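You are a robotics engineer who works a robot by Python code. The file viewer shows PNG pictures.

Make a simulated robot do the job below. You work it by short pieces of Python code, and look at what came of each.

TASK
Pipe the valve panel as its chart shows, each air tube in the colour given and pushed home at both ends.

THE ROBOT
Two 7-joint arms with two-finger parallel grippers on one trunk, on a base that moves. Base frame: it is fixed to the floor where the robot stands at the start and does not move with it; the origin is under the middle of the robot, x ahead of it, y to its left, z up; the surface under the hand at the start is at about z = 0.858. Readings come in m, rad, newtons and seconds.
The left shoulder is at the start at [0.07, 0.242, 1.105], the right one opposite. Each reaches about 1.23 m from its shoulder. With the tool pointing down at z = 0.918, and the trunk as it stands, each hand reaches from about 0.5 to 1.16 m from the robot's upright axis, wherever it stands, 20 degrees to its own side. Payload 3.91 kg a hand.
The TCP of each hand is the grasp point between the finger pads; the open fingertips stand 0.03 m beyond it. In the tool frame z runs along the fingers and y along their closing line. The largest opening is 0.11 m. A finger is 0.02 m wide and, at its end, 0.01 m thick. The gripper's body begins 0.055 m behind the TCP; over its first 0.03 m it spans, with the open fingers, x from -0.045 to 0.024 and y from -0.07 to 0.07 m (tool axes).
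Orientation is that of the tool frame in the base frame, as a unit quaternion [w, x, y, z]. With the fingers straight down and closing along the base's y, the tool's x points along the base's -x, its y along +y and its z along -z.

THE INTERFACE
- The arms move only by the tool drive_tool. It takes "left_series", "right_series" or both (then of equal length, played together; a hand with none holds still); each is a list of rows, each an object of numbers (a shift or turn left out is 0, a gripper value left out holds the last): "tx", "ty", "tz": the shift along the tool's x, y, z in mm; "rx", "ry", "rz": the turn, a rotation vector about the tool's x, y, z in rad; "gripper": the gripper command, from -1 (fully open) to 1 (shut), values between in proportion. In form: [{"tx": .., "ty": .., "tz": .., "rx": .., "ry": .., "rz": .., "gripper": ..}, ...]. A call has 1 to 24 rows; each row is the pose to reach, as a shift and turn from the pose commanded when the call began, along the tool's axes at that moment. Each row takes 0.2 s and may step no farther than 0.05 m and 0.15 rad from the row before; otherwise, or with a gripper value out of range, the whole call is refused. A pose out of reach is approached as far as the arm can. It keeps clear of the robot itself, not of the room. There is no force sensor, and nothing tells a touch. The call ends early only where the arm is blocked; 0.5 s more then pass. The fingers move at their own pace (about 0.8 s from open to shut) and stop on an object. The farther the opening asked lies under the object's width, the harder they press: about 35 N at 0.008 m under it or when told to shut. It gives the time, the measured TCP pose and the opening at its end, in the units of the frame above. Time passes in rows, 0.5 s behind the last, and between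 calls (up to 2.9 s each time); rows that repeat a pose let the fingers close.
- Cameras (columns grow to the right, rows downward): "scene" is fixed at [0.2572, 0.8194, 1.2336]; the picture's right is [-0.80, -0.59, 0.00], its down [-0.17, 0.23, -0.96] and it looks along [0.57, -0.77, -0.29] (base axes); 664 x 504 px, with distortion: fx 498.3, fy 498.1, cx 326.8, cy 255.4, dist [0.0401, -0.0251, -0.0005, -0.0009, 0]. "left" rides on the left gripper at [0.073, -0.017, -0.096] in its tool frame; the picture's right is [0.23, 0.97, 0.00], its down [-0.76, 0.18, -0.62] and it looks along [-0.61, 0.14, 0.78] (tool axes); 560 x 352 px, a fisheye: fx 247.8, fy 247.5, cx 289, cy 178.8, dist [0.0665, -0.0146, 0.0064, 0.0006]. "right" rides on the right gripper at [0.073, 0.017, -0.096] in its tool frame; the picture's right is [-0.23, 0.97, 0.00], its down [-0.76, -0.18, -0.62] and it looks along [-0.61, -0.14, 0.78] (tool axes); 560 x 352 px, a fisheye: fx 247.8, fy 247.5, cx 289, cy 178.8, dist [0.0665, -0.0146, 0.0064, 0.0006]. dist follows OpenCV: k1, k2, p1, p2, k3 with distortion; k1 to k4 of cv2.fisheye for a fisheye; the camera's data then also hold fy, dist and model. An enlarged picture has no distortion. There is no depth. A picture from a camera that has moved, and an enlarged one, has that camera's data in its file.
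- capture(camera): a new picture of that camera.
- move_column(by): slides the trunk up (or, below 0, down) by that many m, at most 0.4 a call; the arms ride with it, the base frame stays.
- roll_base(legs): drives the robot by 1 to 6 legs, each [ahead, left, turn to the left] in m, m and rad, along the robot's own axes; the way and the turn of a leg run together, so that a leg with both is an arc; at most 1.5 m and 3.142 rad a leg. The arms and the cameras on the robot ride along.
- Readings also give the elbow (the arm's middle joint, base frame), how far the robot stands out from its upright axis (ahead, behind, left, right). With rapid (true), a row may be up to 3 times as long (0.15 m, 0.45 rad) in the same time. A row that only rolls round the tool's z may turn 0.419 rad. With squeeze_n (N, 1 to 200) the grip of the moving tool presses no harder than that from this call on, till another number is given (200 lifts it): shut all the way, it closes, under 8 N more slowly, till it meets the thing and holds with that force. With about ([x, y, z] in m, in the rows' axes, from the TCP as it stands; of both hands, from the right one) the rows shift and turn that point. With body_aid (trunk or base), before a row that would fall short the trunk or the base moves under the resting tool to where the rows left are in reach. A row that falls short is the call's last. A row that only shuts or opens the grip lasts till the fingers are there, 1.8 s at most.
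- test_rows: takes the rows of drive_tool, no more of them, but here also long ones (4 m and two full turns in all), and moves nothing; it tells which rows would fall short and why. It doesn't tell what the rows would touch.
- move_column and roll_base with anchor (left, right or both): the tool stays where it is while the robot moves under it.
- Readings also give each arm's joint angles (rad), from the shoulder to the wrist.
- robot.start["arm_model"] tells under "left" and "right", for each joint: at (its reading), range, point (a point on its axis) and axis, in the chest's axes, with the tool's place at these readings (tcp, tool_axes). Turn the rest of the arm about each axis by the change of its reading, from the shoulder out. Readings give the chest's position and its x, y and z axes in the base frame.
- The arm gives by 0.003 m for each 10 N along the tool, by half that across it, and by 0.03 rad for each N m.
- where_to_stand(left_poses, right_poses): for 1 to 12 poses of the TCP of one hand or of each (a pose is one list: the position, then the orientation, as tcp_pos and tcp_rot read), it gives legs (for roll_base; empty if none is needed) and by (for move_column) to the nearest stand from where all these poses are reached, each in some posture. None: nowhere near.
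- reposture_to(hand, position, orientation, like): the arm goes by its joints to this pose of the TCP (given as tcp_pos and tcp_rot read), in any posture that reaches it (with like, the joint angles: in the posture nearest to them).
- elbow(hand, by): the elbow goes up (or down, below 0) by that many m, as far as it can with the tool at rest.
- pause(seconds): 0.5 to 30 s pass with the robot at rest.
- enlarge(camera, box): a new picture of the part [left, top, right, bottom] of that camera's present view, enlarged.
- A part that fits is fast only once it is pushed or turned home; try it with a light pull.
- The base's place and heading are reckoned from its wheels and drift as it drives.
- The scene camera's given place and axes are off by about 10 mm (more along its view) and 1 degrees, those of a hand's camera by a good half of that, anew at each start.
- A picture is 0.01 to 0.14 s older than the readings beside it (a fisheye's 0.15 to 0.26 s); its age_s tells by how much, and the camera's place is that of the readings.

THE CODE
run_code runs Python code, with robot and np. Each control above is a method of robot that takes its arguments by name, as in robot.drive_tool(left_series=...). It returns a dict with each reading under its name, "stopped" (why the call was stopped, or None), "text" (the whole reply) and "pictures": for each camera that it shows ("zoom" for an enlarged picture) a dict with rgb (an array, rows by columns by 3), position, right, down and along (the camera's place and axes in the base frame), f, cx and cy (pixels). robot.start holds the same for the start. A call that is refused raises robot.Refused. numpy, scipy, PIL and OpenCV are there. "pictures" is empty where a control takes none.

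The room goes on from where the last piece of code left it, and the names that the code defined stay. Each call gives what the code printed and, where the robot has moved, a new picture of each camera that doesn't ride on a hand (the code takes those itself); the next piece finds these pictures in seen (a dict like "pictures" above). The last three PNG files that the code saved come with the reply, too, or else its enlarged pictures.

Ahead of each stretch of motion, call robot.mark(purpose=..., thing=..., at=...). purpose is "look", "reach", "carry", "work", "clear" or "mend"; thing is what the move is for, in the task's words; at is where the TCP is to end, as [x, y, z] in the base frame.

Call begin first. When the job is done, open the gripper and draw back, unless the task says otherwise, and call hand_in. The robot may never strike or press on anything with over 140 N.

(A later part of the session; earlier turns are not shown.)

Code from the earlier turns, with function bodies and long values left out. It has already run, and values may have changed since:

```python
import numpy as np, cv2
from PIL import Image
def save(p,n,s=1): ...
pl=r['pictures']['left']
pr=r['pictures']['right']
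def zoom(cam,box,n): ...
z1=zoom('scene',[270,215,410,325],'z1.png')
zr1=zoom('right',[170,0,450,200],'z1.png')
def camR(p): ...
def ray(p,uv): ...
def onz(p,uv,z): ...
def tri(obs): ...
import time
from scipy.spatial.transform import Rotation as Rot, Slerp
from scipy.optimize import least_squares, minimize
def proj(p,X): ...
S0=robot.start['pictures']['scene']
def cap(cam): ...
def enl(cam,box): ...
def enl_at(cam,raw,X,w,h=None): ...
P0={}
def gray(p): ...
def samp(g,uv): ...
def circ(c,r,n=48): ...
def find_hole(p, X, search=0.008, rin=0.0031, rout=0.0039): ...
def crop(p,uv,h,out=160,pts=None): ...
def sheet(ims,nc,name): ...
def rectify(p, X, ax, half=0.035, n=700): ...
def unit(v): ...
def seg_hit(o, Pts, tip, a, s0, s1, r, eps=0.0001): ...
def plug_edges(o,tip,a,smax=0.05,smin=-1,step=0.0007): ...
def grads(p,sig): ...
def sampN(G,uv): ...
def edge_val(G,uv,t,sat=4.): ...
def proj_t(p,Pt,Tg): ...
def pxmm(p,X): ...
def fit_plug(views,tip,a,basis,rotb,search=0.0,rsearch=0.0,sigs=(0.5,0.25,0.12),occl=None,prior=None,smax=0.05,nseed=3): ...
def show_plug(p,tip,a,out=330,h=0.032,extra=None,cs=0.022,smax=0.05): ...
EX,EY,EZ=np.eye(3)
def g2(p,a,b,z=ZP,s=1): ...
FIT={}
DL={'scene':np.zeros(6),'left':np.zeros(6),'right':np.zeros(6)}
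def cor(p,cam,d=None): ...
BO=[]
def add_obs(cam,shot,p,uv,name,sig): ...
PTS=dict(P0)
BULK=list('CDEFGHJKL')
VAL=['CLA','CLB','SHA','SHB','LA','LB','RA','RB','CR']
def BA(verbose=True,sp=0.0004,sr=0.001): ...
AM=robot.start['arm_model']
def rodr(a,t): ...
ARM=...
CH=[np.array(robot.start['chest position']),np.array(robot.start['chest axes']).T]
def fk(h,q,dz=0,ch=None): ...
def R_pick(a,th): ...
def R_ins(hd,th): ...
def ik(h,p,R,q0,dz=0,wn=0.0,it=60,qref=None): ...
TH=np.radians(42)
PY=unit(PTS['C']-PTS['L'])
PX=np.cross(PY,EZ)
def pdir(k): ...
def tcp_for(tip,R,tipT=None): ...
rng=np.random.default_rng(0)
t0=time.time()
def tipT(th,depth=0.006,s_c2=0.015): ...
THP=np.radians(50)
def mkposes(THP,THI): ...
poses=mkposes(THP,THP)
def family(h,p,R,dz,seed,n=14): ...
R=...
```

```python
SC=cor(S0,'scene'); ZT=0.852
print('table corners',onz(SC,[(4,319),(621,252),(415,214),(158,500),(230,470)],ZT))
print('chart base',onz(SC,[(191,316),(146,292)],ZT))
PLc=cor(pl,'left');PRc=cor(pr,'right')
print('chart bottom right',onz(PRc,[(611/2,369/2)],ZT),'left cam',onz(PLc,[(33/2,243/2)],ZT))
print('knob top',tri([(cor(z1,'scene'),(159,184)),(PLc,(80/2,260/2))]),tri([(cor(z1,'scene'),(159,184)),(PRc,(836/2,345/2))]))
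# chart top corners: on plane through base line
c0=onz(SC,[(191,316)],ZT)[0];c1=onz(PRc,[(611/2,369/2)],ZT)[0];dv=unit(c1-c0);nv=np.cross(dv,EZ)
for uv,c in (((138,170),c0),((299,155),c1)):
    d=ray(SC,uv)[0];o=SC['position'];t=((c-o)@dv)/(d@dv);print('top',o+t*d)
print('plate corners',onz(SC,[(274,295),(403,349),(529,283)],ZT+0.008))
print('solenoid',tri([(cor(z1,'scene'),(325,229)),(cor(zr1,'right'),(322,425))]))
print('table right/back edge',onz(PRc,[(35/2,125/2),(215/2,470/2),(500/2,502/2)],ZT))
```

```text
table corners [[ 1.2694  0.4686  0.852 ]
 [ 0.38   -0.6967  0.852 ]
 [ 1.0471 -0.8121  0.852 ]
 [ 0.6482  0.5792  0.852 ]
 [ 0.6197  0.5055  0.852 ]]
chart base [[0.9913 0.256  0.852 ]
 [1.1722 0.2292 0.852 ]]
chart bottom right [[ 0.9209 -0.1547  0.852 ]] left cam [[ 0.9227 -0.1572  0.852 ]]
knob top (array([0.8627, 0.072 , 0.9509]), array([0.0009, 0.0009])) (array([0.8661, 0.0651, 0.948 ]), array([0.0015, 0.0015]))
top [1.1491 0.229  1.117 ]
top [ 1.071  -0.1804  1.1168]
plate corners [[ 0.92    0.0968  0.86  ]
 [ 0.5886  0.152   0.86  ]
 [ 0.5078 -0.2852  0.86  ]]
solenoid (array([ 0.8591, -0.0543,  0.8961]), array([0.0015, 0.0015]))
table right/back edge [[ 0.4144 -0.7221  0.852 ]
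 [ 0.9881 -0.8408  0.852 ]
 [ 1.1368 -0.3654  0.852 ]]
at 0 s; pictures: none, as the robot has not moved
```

```python
from scipy.interpolate import PchipInterpolator
ST=dict(robot.start); LOG=[]
def q2R(q): return Rot.from_quat([q[1],q[2],q[3],q[0]]).as_matrix()
def R2q(R): x,y,z,w=Rot.from_matrix(R).as_quat(); return [float(w),float(x),float(y),float(z)]
def upd(r):
    if 'left_tcp_pos' in r:
        ST.update({k:v for k,v in r.items() if k!='pictures'}); CH[0]=np.array(r['chest position']);CH[1]=np.array(r['chest axes']).T
        LOG.append({k:v for k,v in r.items() if k not in('pictures','text')})
    if r.get('stopped'): print('STOPPED',r['stopped'])
    return r
def pose(h): return np.array(ST[h+'_tcp_pos']),q2R(ST[h+'_tcp_rot'])
def status():
    for h in('left','right'): print(h,np.array(ST[h+'_tcp_pos']),np.array(ST[h+'_tcp_rot']),'w',ST[h+'_gripper_width'],'q',np.round(ST[h+'_joint angles'],2),'el',np.round(ST[h+'_elbow'],2))
    print('t',ST['time_s'],'chest',ST['chest position'])
def gcmd(w): return float(np.clip(1-w/0.055,-1,1))
def row(p0,R0,p,R,g=None):
    t=R0.T@(p-p0)*1e3; r=Rot.from_matrix(R0.T@R).as_rotvec()
    d=dict(zip(('tx','ty','tz','rx','ry','rz'),[round(float(v),5) for v in np.r_[t,r]]))
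    if g is not None: d['gripper']=float(g)
    return d
class Path:
    def __init__(s,wps):
        s.P=np.array([w[0] for w in wps]); s.R=Rot.from_matrix([w[1] for w in wps])
        d=np.maximum(np.linalg.norm(np.diff(s.P,axis=0),axis=1),(s.R[:-1].inv()*s.R[1:]).magnitude()*0.3)+1e-6
        s.u=np.r_[0,np.cumsum(d)]/d.sum(); s.f=PchipInterpolator(s.u,s.P); s.sl=Slerp(s.u,s.R)
    def at(s,u): u=np.clip(u,0,1); return s.f(u),s.sl(u).as_matrix()
def ease(n,k=0.3):
    t=np.linspace(0,1,401); v=np.minimum(1,np.minimum(t,1-t)/k); v=v*v*(3-2*v); c=np.r_[0,np.cumsum((v[1:]+v[:-1])/2)]; c/=c[-1]
    return np.interp(np.arange(n+1)/n,t,c)
def nrows(path,dmax,amax,k=0.3):
    for n in range(1,200):
        p,R=path.at(ease(n,k)); r=Rot.from_matrix(R)
        if np.linalg.norm(np.diff(p,axis=0),axis=1).max()<=dmax and (r[:-1].inv()*r[1:]).magnitude().max()<=amax: return n
def plan(moves,dmax=0.045,amax=0.14,nmin=2,k=0.3):
    """moves: hand -> waypoints; gives hand -> list of (p,R)"""
    paths={h:Path([pose(h)]+list(w)) for h,w in moves.items()}
    n=max([nmin]+[nrows(p,dmax,amax,k) for p in paths.values()])
    return {h:list(zip(*p.at(ease(n,k)[1:]))) for h,p in paths.items()}
def play(seq,grip=None,test=False,**kw):
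    """seq: hand -> list of (p,R); grip: hand -> {row index: command}"""
    grip=grip or {}; n=max(len(s) for s in seq.values()); seq={h:list(s)+[s[-1]]*(n-len(s)) for h,s in seq.items()}
    base={h:pose(h) for h in seq}
    nch=-(-n//24); cuts=[round(i*n/nch) for i in range(nch+1)]
    if test:
        idx=np.unique(np.round(np.linspace(0,n-1,min(n,24))).astype(int))
        return robot.test_rows(**{h+'_series':[row(*base[h],*s[i]) for i in idx] for h,s in seq.items()})['text']
    for a,b in zip(cuts[:-1],cuts[1:]):
        r=upd(robot.drive_tool(**{h+'_series':[row(*base[h],*s[i],grip.get(h,{}).get(i)) for i in range(a,b)] for h,s in seq.items()},**kw))
        if r.get('stopped'): break
        base={h:s[b-1] for h,s in seq.items()}
    return r
def mark(purpose,thing,at): robot.mark(purpose=purpose,thing=thing,at=[round(float(v),4) for v in at])
DZ=0.3
a=pdir('rR');Rr=R_pick(a,THP);pg=tcp_for(PTS['pl_rR']+0.022*a,Rr,tipT(THP))
pre=pg+np.array([0,0.02,0.075])
qL,e,el,m=ik('left',pre,Rr,[1.3,0.7,-1.7,1.3,2,-1.1,1.6],DZ);print(qL,e,el,m)
THI=np.radians(45)
Rv=R_ins(-PY,THI); pw=tcp_for(np.array([0.79,-0.06,1.02]),Rv,tipT(THI))
qR,e,el,m=ik('right',pw,Rv,[1.2,0.7,-1.7,1.5,1.7,-0.7,-0.6],DZ);print(qR,e,el,m)
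for h,q in(('left',qL),('right',qR)):
    q0=np.array(ST[h+'_joint angles'])
    for s in np.linspace(0,1,9):
        p,R,P,A=fk(h,q0+(q-q0)*s,DZ); print(h,np.round(p,2),'el',np.round(P[3],2),'z',np.round(R[:,2],2))
```

```text
[ 1.2473  0.7398 -1.6291  1.3128  2.1409 -1.0356  1.6989] 5.1598970890787455e-08 [0.4726 0.5797 1.2687] 0.7214490760031258
[ 1.2927  0.7929 -1.5899  1.7524  1.7938 -0.7067 -0.6614] 1.438606728170052e-09 [ 0.4612 -0.6018  1.2936] 0.760821153972788
left [0.7  0.51 1.47] el [0.23 0.68 1.68] z [ 0.01  0.   -1.  ]
left [0.67 0.64 1.42] el [0.16 0.73 1.62] z [ 0.07 -0.14 -0.99]
left [0.64 0.72 1.33] el [0.11 0.77 1.53] z [ 0.14 -0.3  -0.95]
left [0.63 0.74 1.22] el [0.1  0.78 1.43] z [ 0.17 -0.45 -0.88]
left [0.66 0.69 1.11] el [0.13 0.78 1.34] z [ 0.18 -0.58 -0.8 ]
left [0.71 0.6  1.02] el [0.2  0.75 1.27] z [ 0.13 -0.68 -0.72]
left [0.77 0.47 0.97] el [0.29 0.71 1.23] z [ 0.05 -0.73 -0.69]
left [0.82 0.34 0.95] el [0.38 0.65 1.23] z [-0.04 -0.71 -0.7 ]
left [0.86 0.22 0.96] el [0.47 0.58 1.27] z [-0.1  -0.63 -0.77]
right [ 0.62 -0.13  1.51] el [ 0.49 -0.57  1.51] z [ 0.01  0.   -1.  ]
right [ 0.59 -0.06  1.48] el [ 0.49 -0.57  1.48] z [-0.36  0.36 -0.86]
right [ 0.58 -0.01  1.5 ] el [ 0.49 -0.58  1.45] z [-0.57  0.67 -0.47]
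right [0.62 0.02 1.53] el [ 0.49 -0.58  1.42] z [-0.5   0.87 -0.02]
right [0.71 0.02 1.52] el [ 0.49 -0.59  1.4 ] z [-0.15  0.95  0.27]
right [0.81 0.01 1.45] el [ 0.49 -0.59  1.37] z [0.27 0.93 0.25]
right [ 0.87 -0.02  1.33] el [ 0.48 -0.59  1.34] z [ 0.53  0.85 -0.05]
right [ 0.86 -0.05  1.18] el [ 0.47 -0.6   1.32] z [ 0.47  0.76 -0.45]
right [ 0.79 -0.08  1.06] el [ 0.46 -0.6   1.29] z [ 0.12  0.7  -0.71]
at 0 s; pictures: none, as the robot has not moved
```

```python
mark('reach','red air tube',pw)
r=upd(robot.move_column(by=0.3)); status()
def shot_ports(cam,shot,names,w=50,search=0.006,minsc=0.6,show=None,sig=3e-4):
    raw=cor(cap(cam),cam); H,W=raw['rgb'].shape[:2]; ims=[];got=[]
    for k in names:
        X=PTS[k]; u,v=proj(raw,X)[0]
        if not(8<u<W-8 and 8<v<H-8) or np.hypot(u-raw['cx'],v-raw['cy'])>285: continue
        ww=max(w,pxmm(raw,X)*40)
        z=cor(enl_at(cam,raw,X,ww),cam); uv,sc=find_hole(z,X,search)
        im=crop(z,uv,pxmm(z,X)*13,120,proj(z,circ(X,0.0035,16))-proj(z,X)+uv)
        cv2.putText(im,'%s %.2f'%(k,sc),(2,12),0,0.4,(0,255,0) if sc>minsc else (255,0,0)); ims.append(im)
        if sc>minsc: add_obs(cam,shot,z,uv,k,sig); got.append((k,np.round((uv-proj(z,X)[0])/pxmm(z,X),1).tolist()))
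    if show and ims: sheet(ims,10,show)
    return raw,got
ALLP=list(P0)
raw,got=shot_ports('right','right1',ALLP,search=0.008,show='z1.png');print(got)
raw,got=shot_ports('left','left1',ALLP,search=0.008,show='z2.png');print(got)
```

```text
left [0.7147 0.5088 1.4579] [-0.001  0.     1.    -0.002] w 0.1102 q [-0.44  2.16  0.52  1.74  2.09 -1.49  0.43] el [0.23 0.68 1.67]
right [ 0.6304 -0.1236  1.4997] [-0.001  0.     1.    -0.001] w 0.1101 q [ 1.78  0.71 -1.22  1.99 -1.22  1.94 -1.78] el [ 0.49 -0.57  1.5 ]
t 4.3 chest [0.0127, 0.0029, 1.4018]
[('C', [0.4, 0.4]), ('D', [0.7, 0.6]), ('E', [0.7, 0.6]), ('F', [0.7, 0.5]), ('G', [1.0, 0.6]), ('H', [0.9, 0.4]), ('J', [1.1, 0.6]), ('K', [1.3, 0.7]), ('L', [1.5, 0.7]), ('CLA', [0.9, 0.1]), ('SHA', [1.0, 0.2]), ('SHB', [1.0, 0.1]), ('LA', [1.1, 0.2]), ('LB', [1.1, 0.1]), ('RA', [1.3, 0.2]), ('RB', [1.3, 0.1]), ('CR', [1.4, 0.3]), ('P', [0.7, 0.1]), ('CLB', [0.9, 0.0]), ('FO', [1.8, -0.8])]
[('CLA', [1.4, 0.2]), ('SHA', [1.5, 0.2]), ('SHB', [1.7, 0.2]), ('LB', [1.6, 0.1]), ('P', [1.4, 0.3]), ('CLB', [1.6, 0.2]), ('FO', [1.9, -0.2])]
at 4 s; pictures: scene, z1.png, z2.png
```

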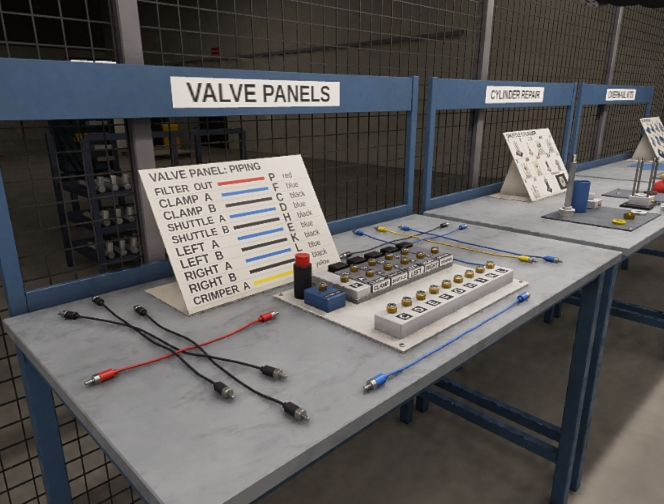

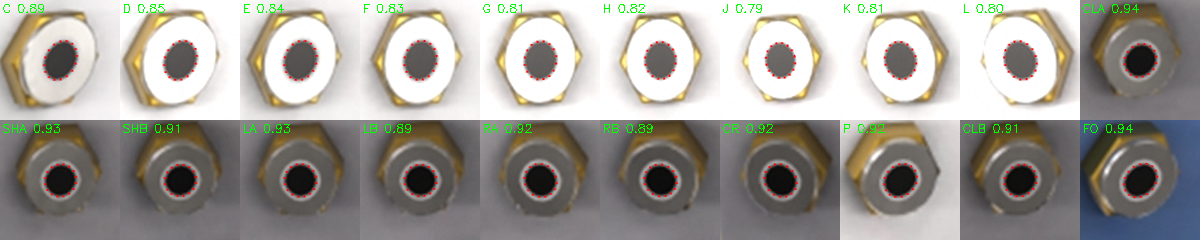

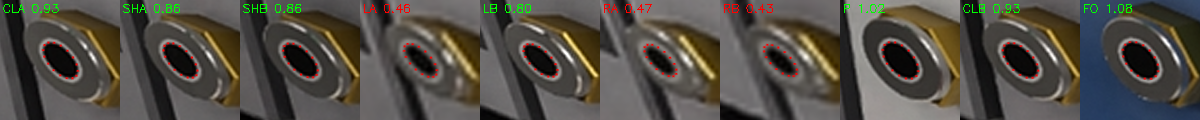

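```python
S_,sd_=BA(); print(S_); print(PTS['C'],PTS['CR'],PTS['pl_rR'],sd_['C'])
# chart check while nothing hides it
zc=zoom('scene',[130,140,350,320],'z3.png')
pw=tcp_for(np.array([0.80,-0.03,1.0]),Rv,tipT(THI))
qR,e,el,m=ik('right',pw,Rv,[1.4,0.7,-1.8,1.5,1.7,-0.7,-0.6]);print(qR,e,el,m)
mark('reach','red air tube',pw)
try:
    r=upd(robot.reposture_to(hand='right',position=pw.tolist(),orientation=R2q(Rv),like=qR.tolist())); status()
except robot.Refused as e: print('refused',e)
save(cap('right'),'r.png',2)
```

```text
cost 45.12993651779674 n 204 worst [('left0', 'pl_k3n', np.float64(1.2)), ('left0', 'pl_rL', np.float64(1.0)), ('scene0', 'pl_k3n', np.float64(0.9)), ('scene0', 'E', np.float64(0.8)), ('scene0', 'L', np.float64(0.8)), ('right0', 'L', np.float64(0.8))]
scene [  2.2873 -15.5691  -0.6842  -9.0162   6.0998   6.1704] +- [3.4 2.7 3.1 0.7 3.7 1.3]
left [  4.6944  -4.6945  -6.0581  -7.942  -10.4427   3.6669] +- [2.9 2.7 2.7 2.  2.9 3.2]
right [ 1.1189  0.9248 11.592  10.5755 -2.1107  4.772 ] +- [2.8 2.9 2.8 1.6 2.6 3.1]
{'left0': array([ 0.0001, -0.    , -0.    , -0.0003, -0.0001,  0.0003]), 'left1': array([-0.0001, -0.    , -0.    ,  0.0002, -0.0001, -0.0002]), 'right0': array([ 0.0002,  0.    ,  0.0002, -0.    ,  0.0005,  0.0001]), 'right1': array([-0.0001, -0.    , -0.0001,  0.0002, -0.0005, -0.    ])}
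[0.6442 0.0925 0.9065] [ 0.7333 -0.2833  0.9063] [0.856  0.1811 0.8613] [0.0028 0.0028 0.0027]
[ 1.3565  0.7323 -1.7032  1.715   1.8318 -0.6275 -0.6607] 1.855502593573316e-08 [ 0.4893 -0.5758  1.307 ] 0.7983158335177929
left [0.7134 0.5104 1.4589] [-0.001  0.     1.    -0.002] w 0.1102 q [-0.44  2.15  0.52  1.74  2.09 -1.49  0.43] el [0.23 0.68 1.67]
right [ 0.7965 -0.0522  1.0437] [ 0.294 -0.595  0.706  0.247] w 0.1101 q [ 1.31  0.75 -1.64  1.74  1.77 -0.66 -0.63] el [ 0.48 -0.58  1.3 ]
t 10.3 chest [0.0126, 0.0033, 1.4033]
at 10 s; pictures: scene, z3.png, r.png
```

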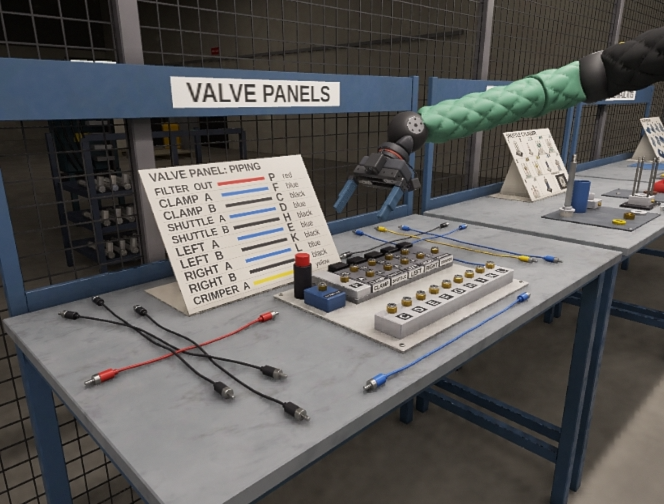

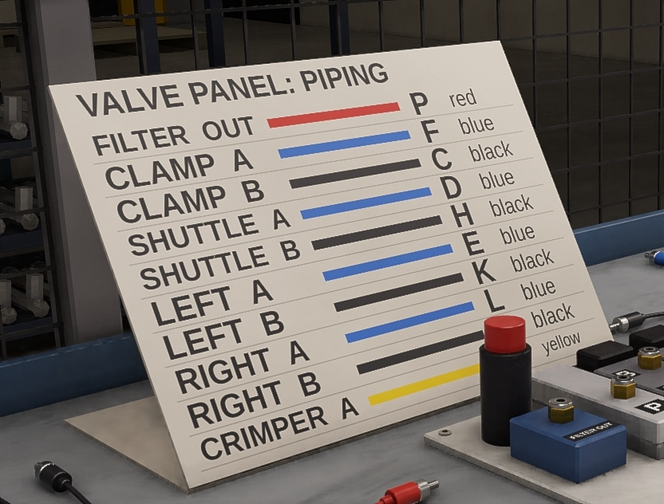

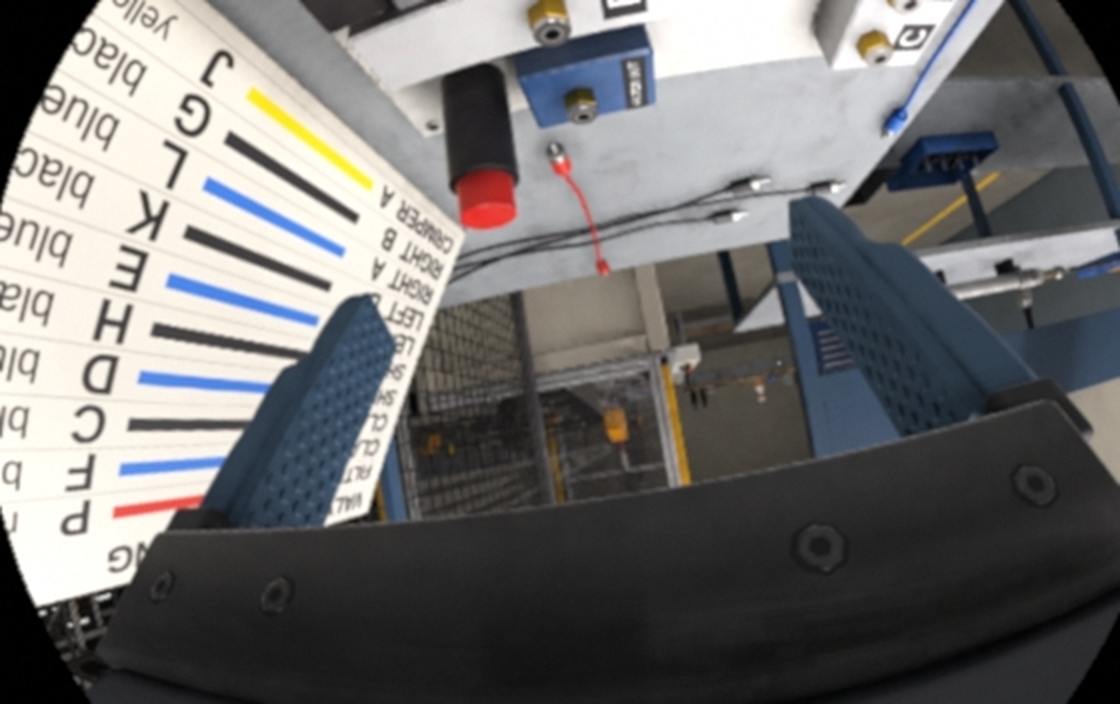

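```python
raw,got=shot_ports('right','right2',['P','FO','C','D'],search=0.008,show='z1.png');print(got)
print(proj(raw,S0['position']))
def shot_plugs(cam,shot,raw,keys,search=0.005,show=None,sig=7e-4,add=True):
    ims=[]
    for k in keys:
        a=pdir(k); c=PTS['pl_'+k]; z=cor(enl_at(cam,raw,c,max(50,pxmm(raw,c)*75)),cam)
        w=unit(c-z['position']); e1=unit(np.cross(w,[0.05,0.03,1])); e2=np.cross(w,e1)
        tt,aa,sc=fit_plug([z],c+0.022*a,a,[e1,e2],[],search=search)
        c2=tt-0.022*aa; print(k,(c2-c)*1e3,round(sc,2)); ims.append(show_plug(z,tt,aa,240))
        if add: add_obs(cam,shot,z,proj(z,c2)[0],'pl_'+k,sig)
    if show: sheet(ims,len(ims),show)
shot_plugs('right','right2',raw,['rR','k1n','k2n','k3n'],search=0.008,show='z2.png')
S_,sd_=BA(); print(S_); print(PTS['C'],PTS['CR'],PTS['pl_rR'],sd_['C'])
save(enl_at('right',raw,S0['position'],120),'z3.png')
a=pdir('rR');Rr=R_pick(a,THP);pg=tcp_for(PTS['pl_rR']+0.022*a,Rr,tipT(THP));pre=pg+np.array([0,0.01,0.06])
seq=plan({'left':[(pre,Rr)]});print(len(seq['left']));print(play(seq,test=True))
```

```text
[('FO', [-5.6, -8.3]), ('C', [0.3, -9.5])]
[[503.3152 216.458 ]]
rR [ 3.536  -5.238  -7.2373] 0.55
k1n [ 0.2701 -2.6434 -7.4171] 0.6
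k2n [ 1.2304 -2.9615 -7.5859] 0.62
k3n [ 1.5046 -2.7011 -7.9096] 0.64
cost 57.004971604985535 n 216 worst [('scene0', 'pl_k3n', np.float64(1.2)), ('left0', 'pl_k3n', np.float64(1.1)), ('left0', 'pl_rL', np.float64(1.0)), ('scene0', 'E', np.float64(0.8)), ('scene0', 'L', np.float64(0.8)), ('right0', 'L', np.float64(0.8))]
scene [ -1.1869 -14.0622   6.4647  -8.5906   7.0054   7.1176] +- [2.  2.6 1.7 0.6 2.3 0.8]
left [ -0.0402  -2.9015  -0.3852  -9.1545 -11.3797   4.5249] +- [1.6 2.2 1.6 1.9 2.2 2.1]
right [-0.3705  2.809  17.8798  8.8081 -3.3246  5.9885] +- [1.1 2.3 1.3 1.1 1.9 1.7]
{'left0': array([ 0.0001,  0.    ,  0.    , -0.0005, -0.0001,  0.0002]), 'left1': array([-0.0001, -0.0001, -0.    ,  0.0003, -0.0001, -0.0001]), 'right0': array([ 0.    ,  0.0002,  0.0002, -0.0002,  0.0005, -0.    ]), 'right1': array([-0.0002, -0.0001, -0.0002,  0.0005, -0.0005, -0.0002]), 'right2': array([ 0.0001, -0.0001,  0.0002, -0.    , -0.0002,  0.0004])}
[0.6502 0.0891 0.9034] [ 0.7388 -0.2866  0.9033] [0.8622 0.1772 0.8582] [0.001  0.0012 0.0023]
20
left hand would fall short: row 14, 15, 16, 17, 18, 19, 20 (row 14: joint 1, 2, 5 at its end (1 is at the shoulder); short by 0.021 m and 0.052 rad; another posture of the arm reaches the last pose; with body_aid the robot looks for a place from which the rows are in reach)
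at 10 s; pictures: scene, z1.png, z2.png, z3.png
```

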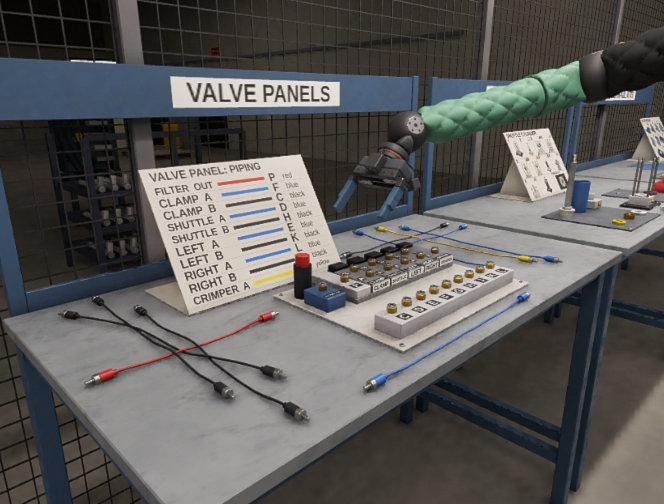

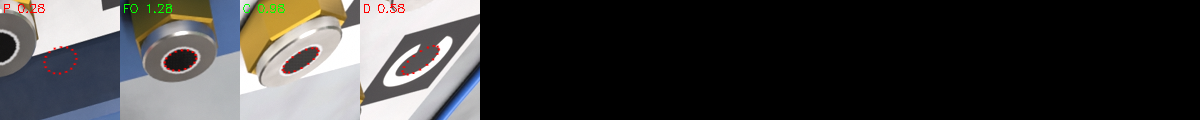

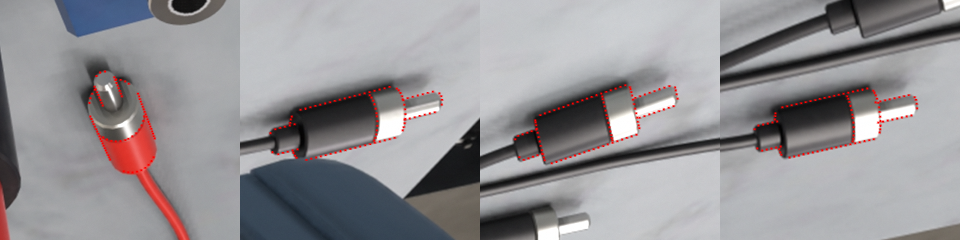

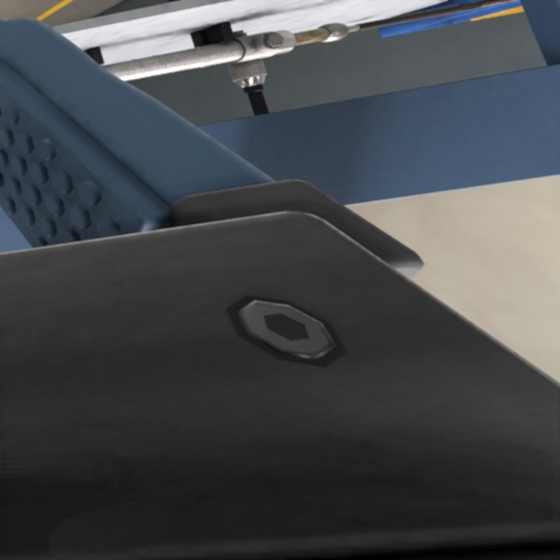

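```python
PLc=cor(pl,'left')
print(onz(PLc,[(820/2,60/2),(975/2,135/2),(1110/2,200/2)],0.852))
print(onz(PLc,[(920/2,275/2)],0.0))
def finger_pts(w,n=8):
    out=[]
    for sg in(-1,1):
        y=sg*w/2
        cs=[(-.01,y,-.03),(-.01,y,.03),(.01,y,.03),(.01,y,-.03)]
        for a,b in zip(cs[:-1],cs[1:]): out+=list(np.linspace(a,b,n*2))
        out+=list(np.linspace((.01,y,.03),(.01,y+sg*.01,.03),5))+list(np.linspace((.01,y+sg*.01,.03),(.01,y+sg*.01,.01),6))
    return np.array(out)
ims=[]
for h in('left','right'):
    raw=cor(cap(h),h); p,R=pose(h); w=ST[h+'_gripper_width']
    for sg in(-1,1):
        X=p+R@[0,sg*w/2,0.02]; z=cor(enl_at(h,raw,X,90),h)
        ims.append(crop(z,proj(z,X)[0],pxmm(z,X)*25,400,proj(z,finger_pts(w)@R.T+p)))
sheet(ims,2,'z1.png')
```

```text
[[0.6194 0.6804 0.852 ]
 [0.6178 0.8587 0.852 ]
 [0.5933 1.1048 0.852 ]]
[[1.0468 1.7132 0.    ]]
at 10 s; pictures: z1.png
```

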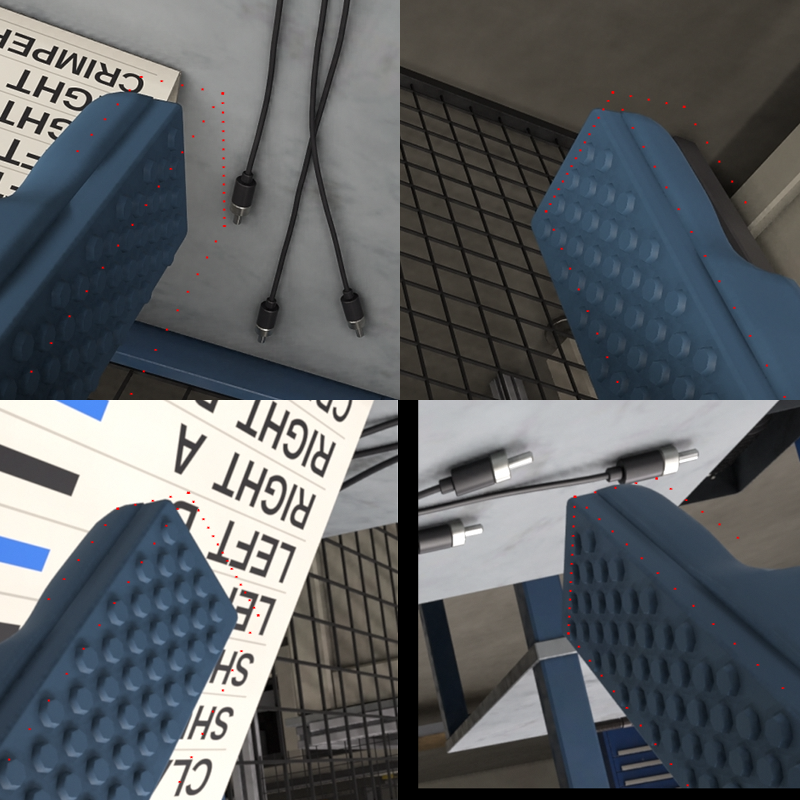

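```python
pre=pg+np.array([0,0.005,0.06])
qL,e,el,m=ik('left',pre,Rr,[1.35,0.7,-1.8,1.3,2,-1.1,1.6]);print(qL,e,el,m)
mark('reach','red air tube',pg)
try:
    r=upd(robot.reposture_to(hand='left',position=pre.tolist(),orientation=R2q(Rr),like=qL.tolist())); status()
except robot.Refused as e: print('refused',e)
print(pre)
save(cap('left'),'l.png',2)
```

```text
[ 1.27    0.7057 -1.6931  1.2948  2.1801 -0.9923  1.6855] 1.6515333396843708e-10 [0.4878 0.5665 1.2704] 0.6822692029106339
left [0.8653 0.2009 0.9428] [-0.261 -0.611  0.714 -0.223] w 0.1102 q [ 1.26  0.73 -1.66  1.34  2.14 -0.99  1.71] el [0.48 0.58 1.27]
right [ 0.7968 -0.0517  1.0441] [ 0.294 -0.595  0.706  0.247] w 0.1101 q [ 1.32  0.75 -1.64  1.74  1.77 -0.65 -0.62] el [ 0.48 -0.58  1.3 ]
t 18.7 chest [0.0148, 0.0005, 1.4047]
[0.8654 0.2019 0.9416]
at 19 s; pictures: scene, l.png
```

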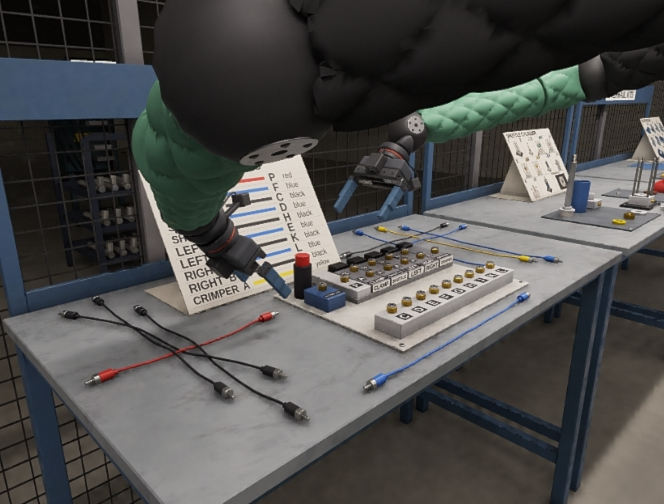

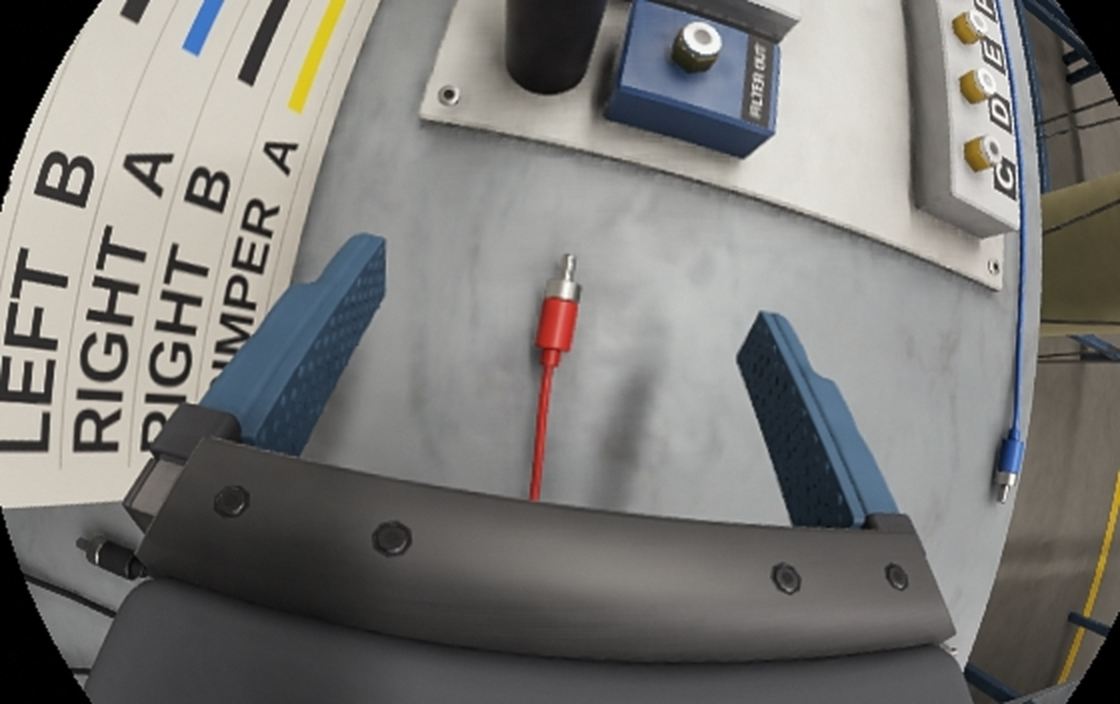

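```python
import inspect
print(ST['robot x, y, heading'])
rawL,got=shot_ports('left','left2',['FO','C','D','E'],search=0.007,show='z1.png',minsc=0.55);print(got)
shot_plugs('left','left2',rawL,['rR','b0L'],search=0.007,show='z2.png')
rawR,got=shot_ports('right','right3',['P','FO','C'],search=0.004);print(got)
def BA(verbose=True,sp=0.0005,sr=0.0012):
    names=sorted({o[5] for o in BO}); shots=sorted({o[1] for o in BO if o[0]!='scene'})
    ni={n:i for i,n in enumerate(names)}; si={s:i for i,s in enumerate(shots)}; cams=['scene','left','right']
    ci=np.array([cams.index(o[0]) for o in BO]); O=np.array([o[2] for o in BO]);Rs=np.array([o[3] for o in BO]);Dv=np.array([o[4] for o in BO])
    pi=np.array([ni[o[5]] for o in BO]); sg=np.array([o[6] for o in BO]); sh=np.array([si.get(o[1],len(shots)) for o in BO])
    E1=np.cross(Dv,[0,1,0.01]);E1/=np.linalg.norm(E1,axis=1,keepdims=True);E2=np.cross(Dv,E1)
    groups=[([ni[n] for n in BULK+VAL+['P','FO'] if n in ni],1e-4),([ni[n] for n in names if n.startswith('pl_')],3e-4)]
    x0=np.r_[np.concatenate([DL[c] for c in cams]),np.concatenate([PTS[n] for n in names]),np.zeros(6*len(shots))]
    def un(x): return x[:18].reshape(3,6),x[18:18+3*len(names)].reshape(-1,3),np.vstack([x[18+3*len(names):].reshape(-1,6),np.zeros(6)])
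    def res(x):
        D,P,S=un(x); d=D[ci]+S[sh]
        c=np.einsum('nji,nj->ni',Rs,P[pi]-O)-d[:,:3]
        c=Rot.from_rotvec(-d[:,3:]).apply(c); c/=np.linalg.norm(c,axis=1,keepdims=True)
        r=np.r_[(c*E1).sum(1)/sg,(c*E2).sum(1)/sg]
        r=np.sign(r)*np.sqrt(2*4*(np.sqrt(1+r*r/4)-1))
        pr_=[D[0,:3]/[.008,.008,.02],D[0,3:]/0.012,(D[1:,:3]/[0.004,0.004,0.012]).ravel(),(D[1:,3:]/0.008).ravel(),(S[:-1,:3]/sp).ravel(),(S[:-1,3:]/sr).ravel()]
        for g,s in groups:
            if g: pr_.append((P[g,2]-P[g,2].mean())/s)
        return np.concatenate([r]+pr_)
    r=least_squares(res,x0,x_scale=1e-3)
    D,P,S=un(r.x)
    for c,d in zip(cams,D): DL[c]=d.copy()
    for n,p in zip(names,P): PTS[n]=p.copy()
    C=np.linalg.pinv(r.jac.T@r.jac); sd=np.sqrt(np.diag(C))
    n=len(BO); e=np.hypot(r.fun[:n],r.fun[n:2*n])
    if verbose:
        print('cost %.1f n %d'%(2*r.cost,2*n),'worst',[(BO[i][1],BO[i][5],float(round(e[i],1))) for i in np.argsort(-e)[:5]])
        for i,c in enumerate(cams): print(c,np.round(DL[c]*1e3,1),'+-',np.round(sd[6*i:6*i+6]*1e3,1))
    return {k:np.round(v*1e3,1) for k,v in zip(shots,S)},dict(zip(names,sd[18:18+3*len(names)].reshape(-1,3)))
S_,sd_=BA(); print(S_); print(PTS['C'],PTS['CR'],PTS['pl_rR'],sd_['pl_rR'])
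def show_fingers(h,name,cams=('scene','left','right')):
    ims=[];p,R=pose(h); w=ST[h+'_gripper_width']
    for sg in(-1,1):
        for c in cams:
            raw=cor(cap(c),c); X=p+R@[0,sg*w/2,0.02]; z=cor(enl_at(c,raw,X,max(50,pxmm(raw,X)*60)),c)
            ims.append(crop(z,proj(z,X)[0],pxmm(z,X)*25,330,proj(z,finger_pts(w)@R.T+p)))
    sheet(ims,len(cams),name)
show_fingers('left','z3.png')
```

```text
[-0.003, 0.0008, 0.002]
[('FO', [-0.4, 2.5]), ('C', [-0.2, 2.5])]
rR [ 0.5251  2.8599 -0.4151] 0.65
b0L [0.2844 2.4624 0.315 ] 0.65
[('P', [-0.5, 0.1]), ('FO', [-0.4, 0.1]), ('C', [-0.4, -0.0])]
cost 36.3 n 230 worst [('scene0', 'pl_k3n', 1.2), ('left0', 'pl_k3n', 1.0), ('left0', 'pl_rL', 0.8), ('scene0', 'pl_k1f', 0.8), ('left0', 'pl_k1f', 0.8)]
scene [ -1.  -12.2   6.9  -8.5   6.4   7.1] +- [1.5 1.2 1.1 0.3 1.8 0.6]
left [  0.8  -4.7   1.3  -9.5 -11.8   4.1] +- [0.6 0.7 1.1 1.7 1.3 1.8]
right [ 0.4  1.3 19.3  8.7 -2.8  5.7] +- [0.8 1.2 0.7 1.  1.7 1.3]
{'left0': array([ 0.1,  0.1, -0.1, -0.8, -0.3, -0. ]), 'left1': array([-0.1, -0.1, -0. ,  0.4,  0.1, -0.2]), 'left2': array([ 0. , -0.1,  0.2,  0.1, -0.1,  0.3]), 'right0': array([ 0.2,  0.4,  0. , -0.3,  0.7, -0. ]), 'right1': array([-0.2, -0.1, -0.1,  0.5, -0.2, -0.2]), 'right2': array([-0.1, -0.1,  0.2, -0.1, -0.4,  0.1]), 'right3': array([ 0.1, -0.1, -0. ,  0. , -0.1,  0.3])}
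[0.6499 0.0901 0.9019] [ 0.7386 -0.2851  0.9019] [0.8618 0.1783 0.8569] [0.0005 0.0005 0.0011]
at 19 s; pictures: z1.png, z2.png, z3.png
```

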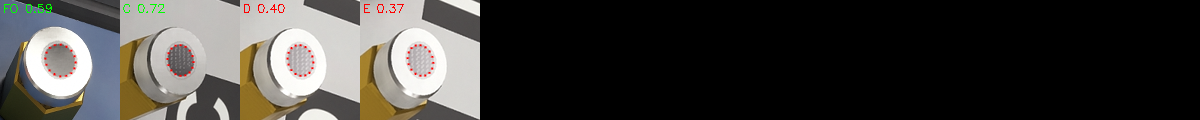

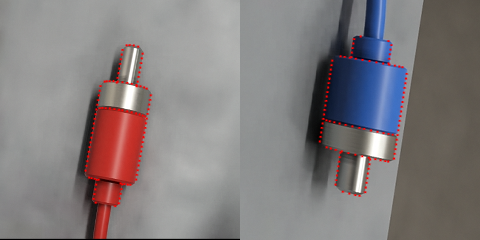

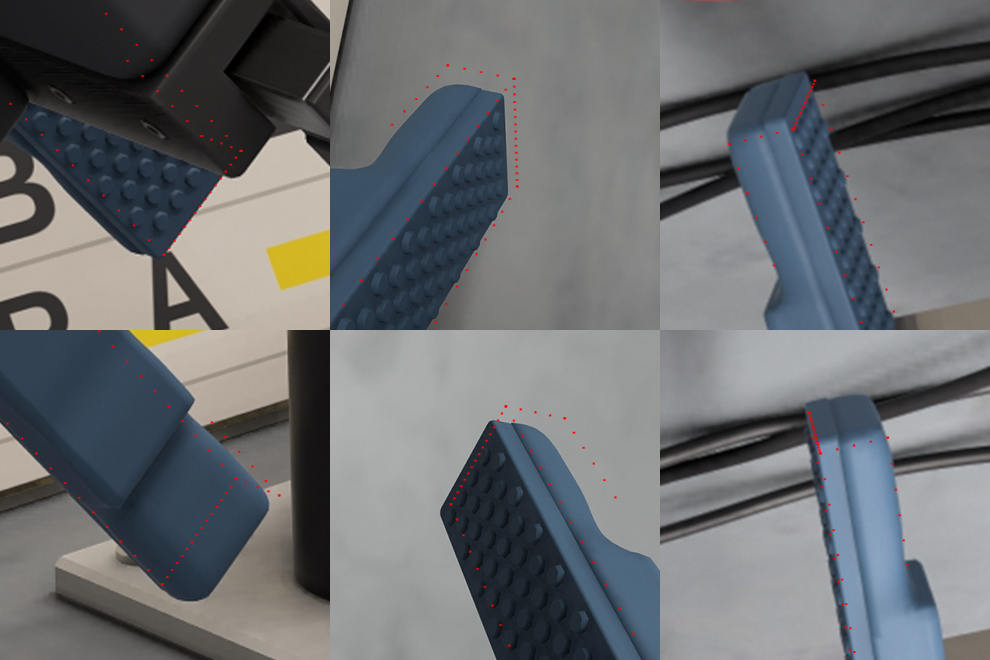

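```python
ZP=0.8572
FOFF={'left':np.array([-0.0012,-0.0012,0]),'right':np.array([-0.001,0.0,0])}
def tipT(th,depth=0.006,s_c2=0.015,h=None):
    a=np.array([np.sin(th),0,np.cos(th)]);u=np.array([np.cos(th),0,-np.sin(th)])
    c1=np.array([-0.0096,0,0.03]);c2=np.array([0.0096,0,0.03])
    return a*(c2@a+s_c2)+u*(c1@u+depth)+(FOFF[h] if h else 0)
def see_lying(h,tip,a,search=0.003,rsearch=0.06,name='z1.png',z=None):
    raw=cor(cap(h),h); tip=np.array(tip,float); tip[2]=ZP if z is None else z; c=tip-0.022*a
    zz=cor(enl_at(h,raw,c,max(50,pxmm(raw,c)*(70+2e3*search))),h)
    tt,aa,sc=fit_plug([zz],tip,a,[EX,EY],[EZ],search=search,rsearch=rsearch)
    t2,a2,sc2=fit_plug([zz],tt,aa,[EX,EY,EZ],[EZ],sigs=(0.25,0.12))
    print('plug',tt,aa,'score %.2f'%sc,'free z',t2,'%.2f'%sc2)
    Image.fromarray(show_plug(zz,tt,aa,400)).save(name)
    return tt,aa
a=pdir('rR'); tt,aa=see_lying('left',PTS['pl_rR']+0.022*a,a)
Rr=R_pick(aa,THP); pg=tt-Rr@tipT(THP,0.0058,0.0155,'left'); print(pg)
mark('reach','red air tube',pg)
seq=plan({'left':[(pg,Rr)]},dmax=0.018,nmin=5)
r=play(seq,grip={'left':{0:gcmd(0.034)}}); status()
show_fingers('left','z3.png',cams=('scene','left'))
```

```text
plug [0.8582 0.1568 0.8572] [-0.167 -0.986  0.   ] score 0.63 free z [0.8581 0.1565 0.8554] 0.65
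[0.8639 0.1976 0.8813]
left [0.8629 0.1986 0.8808] [-0.262 -0.605  0.719 -0.22 ] w 0.0345 q [ 1.19  0.68 -1.66  1.25  2.15 -0.97  1.63] el [0.48 0.56 1.24]
right [ 0.7967 -0.0518  1.0442] [ 0.293 -0.596  0.705  0.248] w 0.1101 q [ 1.32  0.75 -1.64  1.74  1.77 -0.65 -0.62] el [ 0.48 -0.58  1.3 ]
t 20.2 chest [0.0148, 0.0013, 1.4072]
at 20 s; pictures: scene, z1.png, z3.png
```

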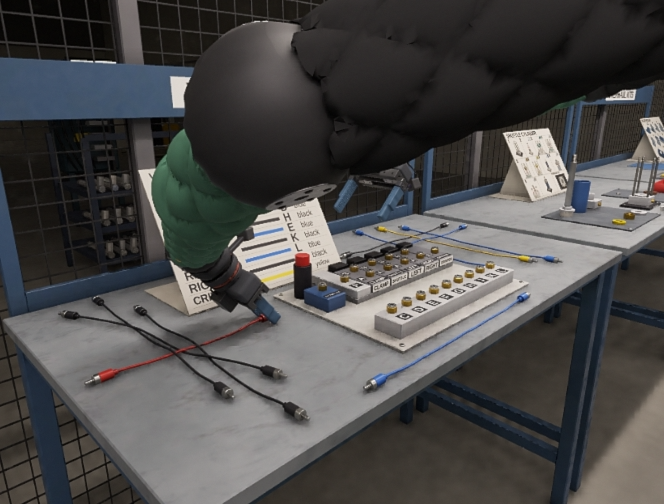

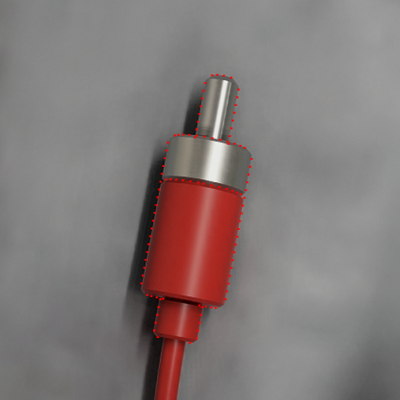

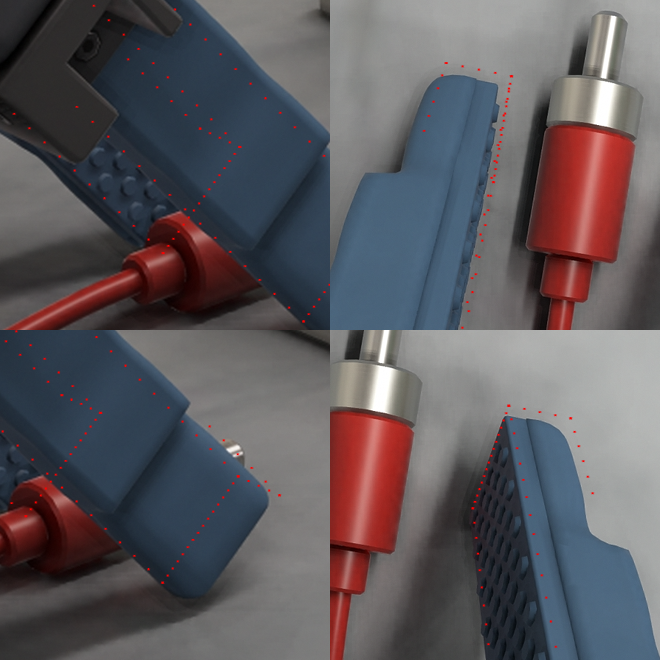

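```python
raw=cor(cap('right'),'right'); p,R=pose('left'); X=tt-0.025*aa
z=cor(enl_at('right',raw,X,60),'right')
t2,a2,sc=fit_plug([z],tt,aa,[EX,EZ],[],search=0.002,smax=0.02); print(t2-tt,sc)
ex=finger_pts(ST['left_gripper_width'])@R.T+p+R@FOFF['left']
Image.fromarray(show_plug(z,t2,a2,700,extra=ex)[::-1,::-1]).save('z1.png')
print('c1 height',(p+R@(np.array([-0.0096,0,0.03])+FOFF['left']))[2])
t3,a3=see_lying('left',tt,aa,search=0.002,rsearch=0,name='z2.png')
print('in tool',R.T@(t3-p),R.T@a3,'want',tipT(THP,0.0058,0.0155,'left'))
```

```text
[-0.0003  0.     -0.0005] 0.6141392413426653
c1 height 0.8508779208623741
plug [0.859  0.1571 0.8572] [-0.1628 -0.9867  0.    ] score 0.65 free z [0.8589 0.1571 0.8567] 0.66
in tool [ 0.0166 -0.0032  0.0448] [ 0.7659 -0.0084  0.6429] want [ 0.0161 -0.0012  0.045 ]
at 20 s; pictures: z1.png, z2.png
```

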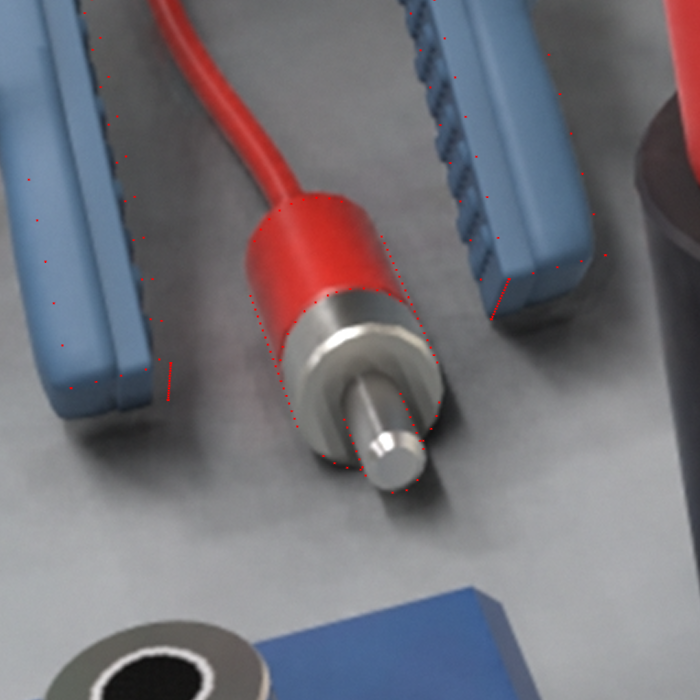

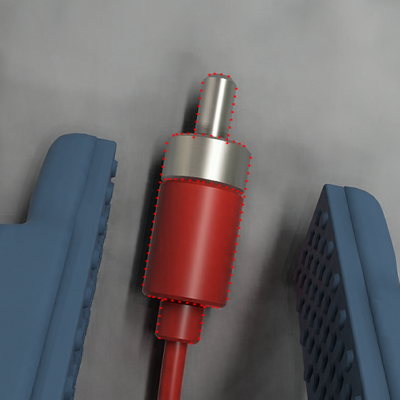

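```python
def hold(h,g,n=1,**kw): return upd(robot.drive_tool(**{h+'_series':[dict(gripper=g)]*n},**kw))
r=hold('left',1.0); print('width',ST['left_gripper_width'],ST['time_s'])
TT={'left':tipT(THP,0.0063,0.0155,'left')}; AT={'left':np.array([np.sin(THP),0,np.cos(THP)])}
hFO=unit(-PX*np.cos(0.26)+PY*np.sin(0.26)); RFO=R_ins(hFO,THP)
def at_tip(h,tip,R): return (np.array(tip)-R@TT[h],R)
def mixR(R0,R1,s): return Slerp([0,1],Rot.from_matrix([R0,R1]))(s).as_matrix()
p,R=pose('left')
if 0.011<ST['left_gripper_width']<0.017:
    w=[(p+[0,0.003,0.04],R),at_tip('left',[0.83,0.19,1.03],mixR(R,RFO,0.35)),at_tip('left',[0.78,0.19,1.16],RFO)]
    seq=plan({'left':w},dmax=0.025,amax=0.13); print(len(seq['left'])); t=play(seq,test=True); print(t)
    if 'every row' in t:
        mark('carry','red air tube',w[-1][0]); play(seq); status()
save(cap('right'),'r.png',2); save(cap('left'),'l.png',2)
```

```text
width 0.0135 20.7
28
every row is in reach
left [0.7606 0.2003 1.2017] [ 0.411  0.193  0.886 -0.089] w 0.0134 q [ 1.66  1.03 -1.85  2.17  0.73 -0.81  1.09] el [0.38 0.69 1.43]
right [ 0.7969 -0.0512  1.044 ] [ 0.292 -0.596  0.707  0.245] w 0.1101 q [ 1.31  0.74 -1.64  1.74  1.77 -0.65 -0.63] el [ 0.48 -0.59  1.3 ]
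t 27.3 chest [0.0145, 0.0011, 1.4064]
at 28 s; pictures: scene, r.png, l.png
```

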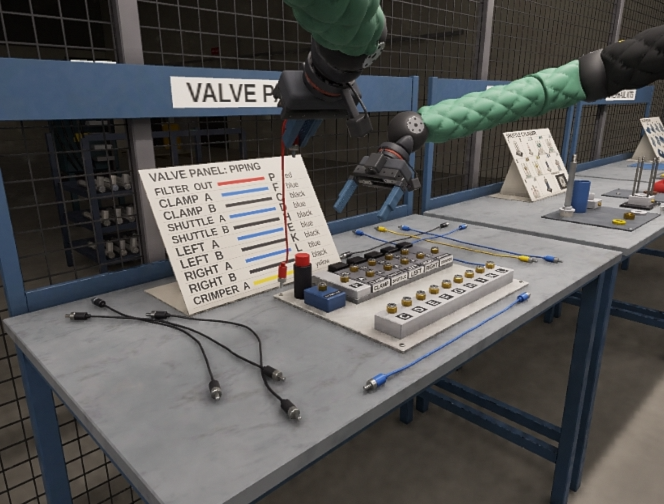

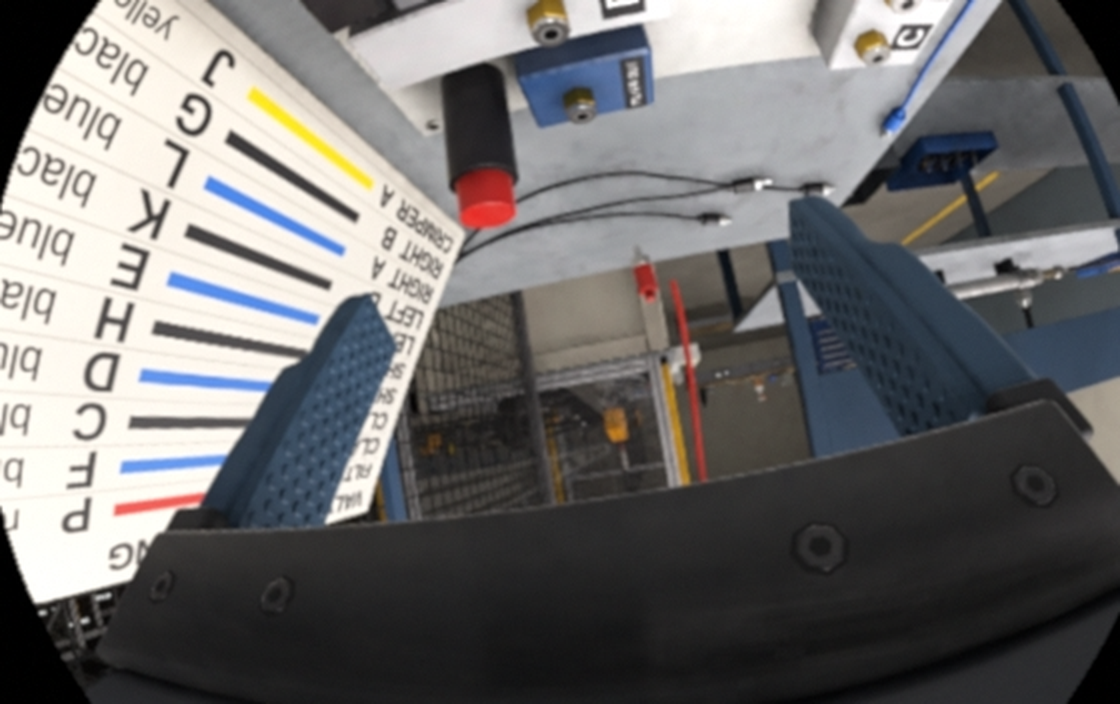

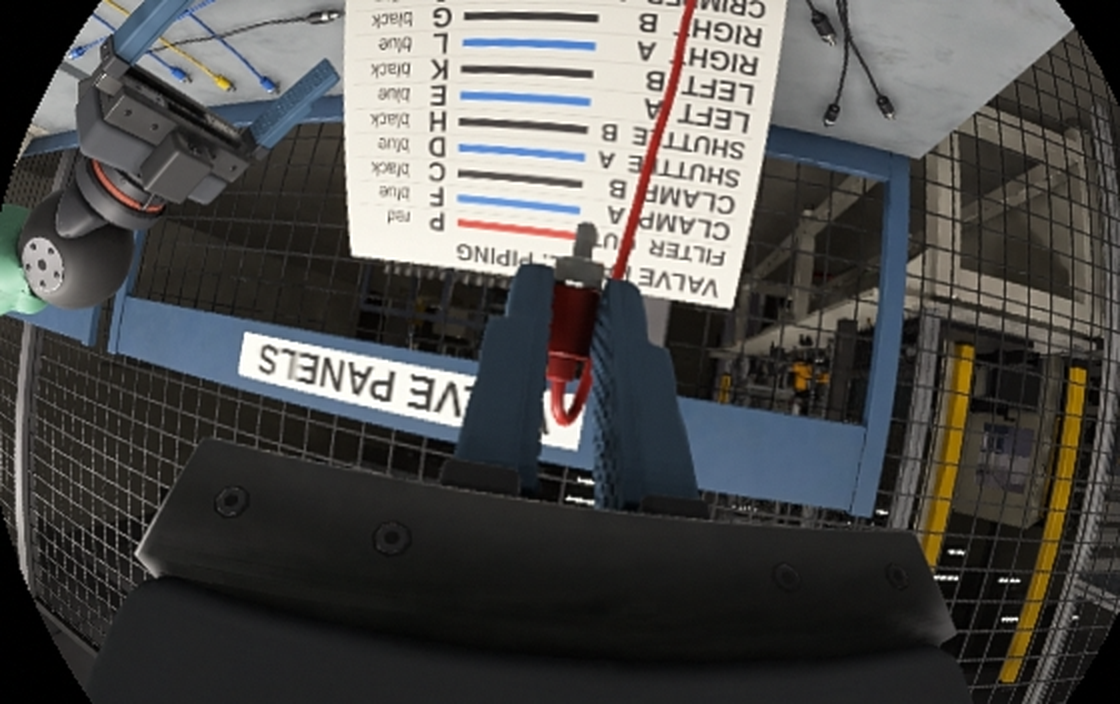

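```python
def red_blob(p):
    hsv=cv2.cvtColor(p['rgb'],cv2.COLOR_RGB2HSV); return ((hsv[...,0]<6)|(hsv[...,0]>172))&(hsv[...,1]>140)
ims=[]
for i in range(6):
    r=robot.enlarge(camera='scene',box=[200,100,380,310]); z=r['pictures']['zoom']; print(r.get('time_s'),r['text'][:80],z['age_s'])
    ims.append(cv2.resize(z['rgb'],None,fx=.6,fy=.6))
sheet(ims,3,'z1.png')
```

```text
None 2.41 times; it has an f, cx and cy of its own 0.033
None 2.41 times; it has an f, cx and cy of its own 0.043
None 2.41 times; it has an f, cx and cy of its own 0.043
None 2.41 times; it has an f, cx and cy of its own 0.019
None 2.41 times; it has an f, cx and cy of its own 0.042
None 2.41 times; it has an f, cx and cy of its own 0.042
at 32 s; pictures: z1.png
```

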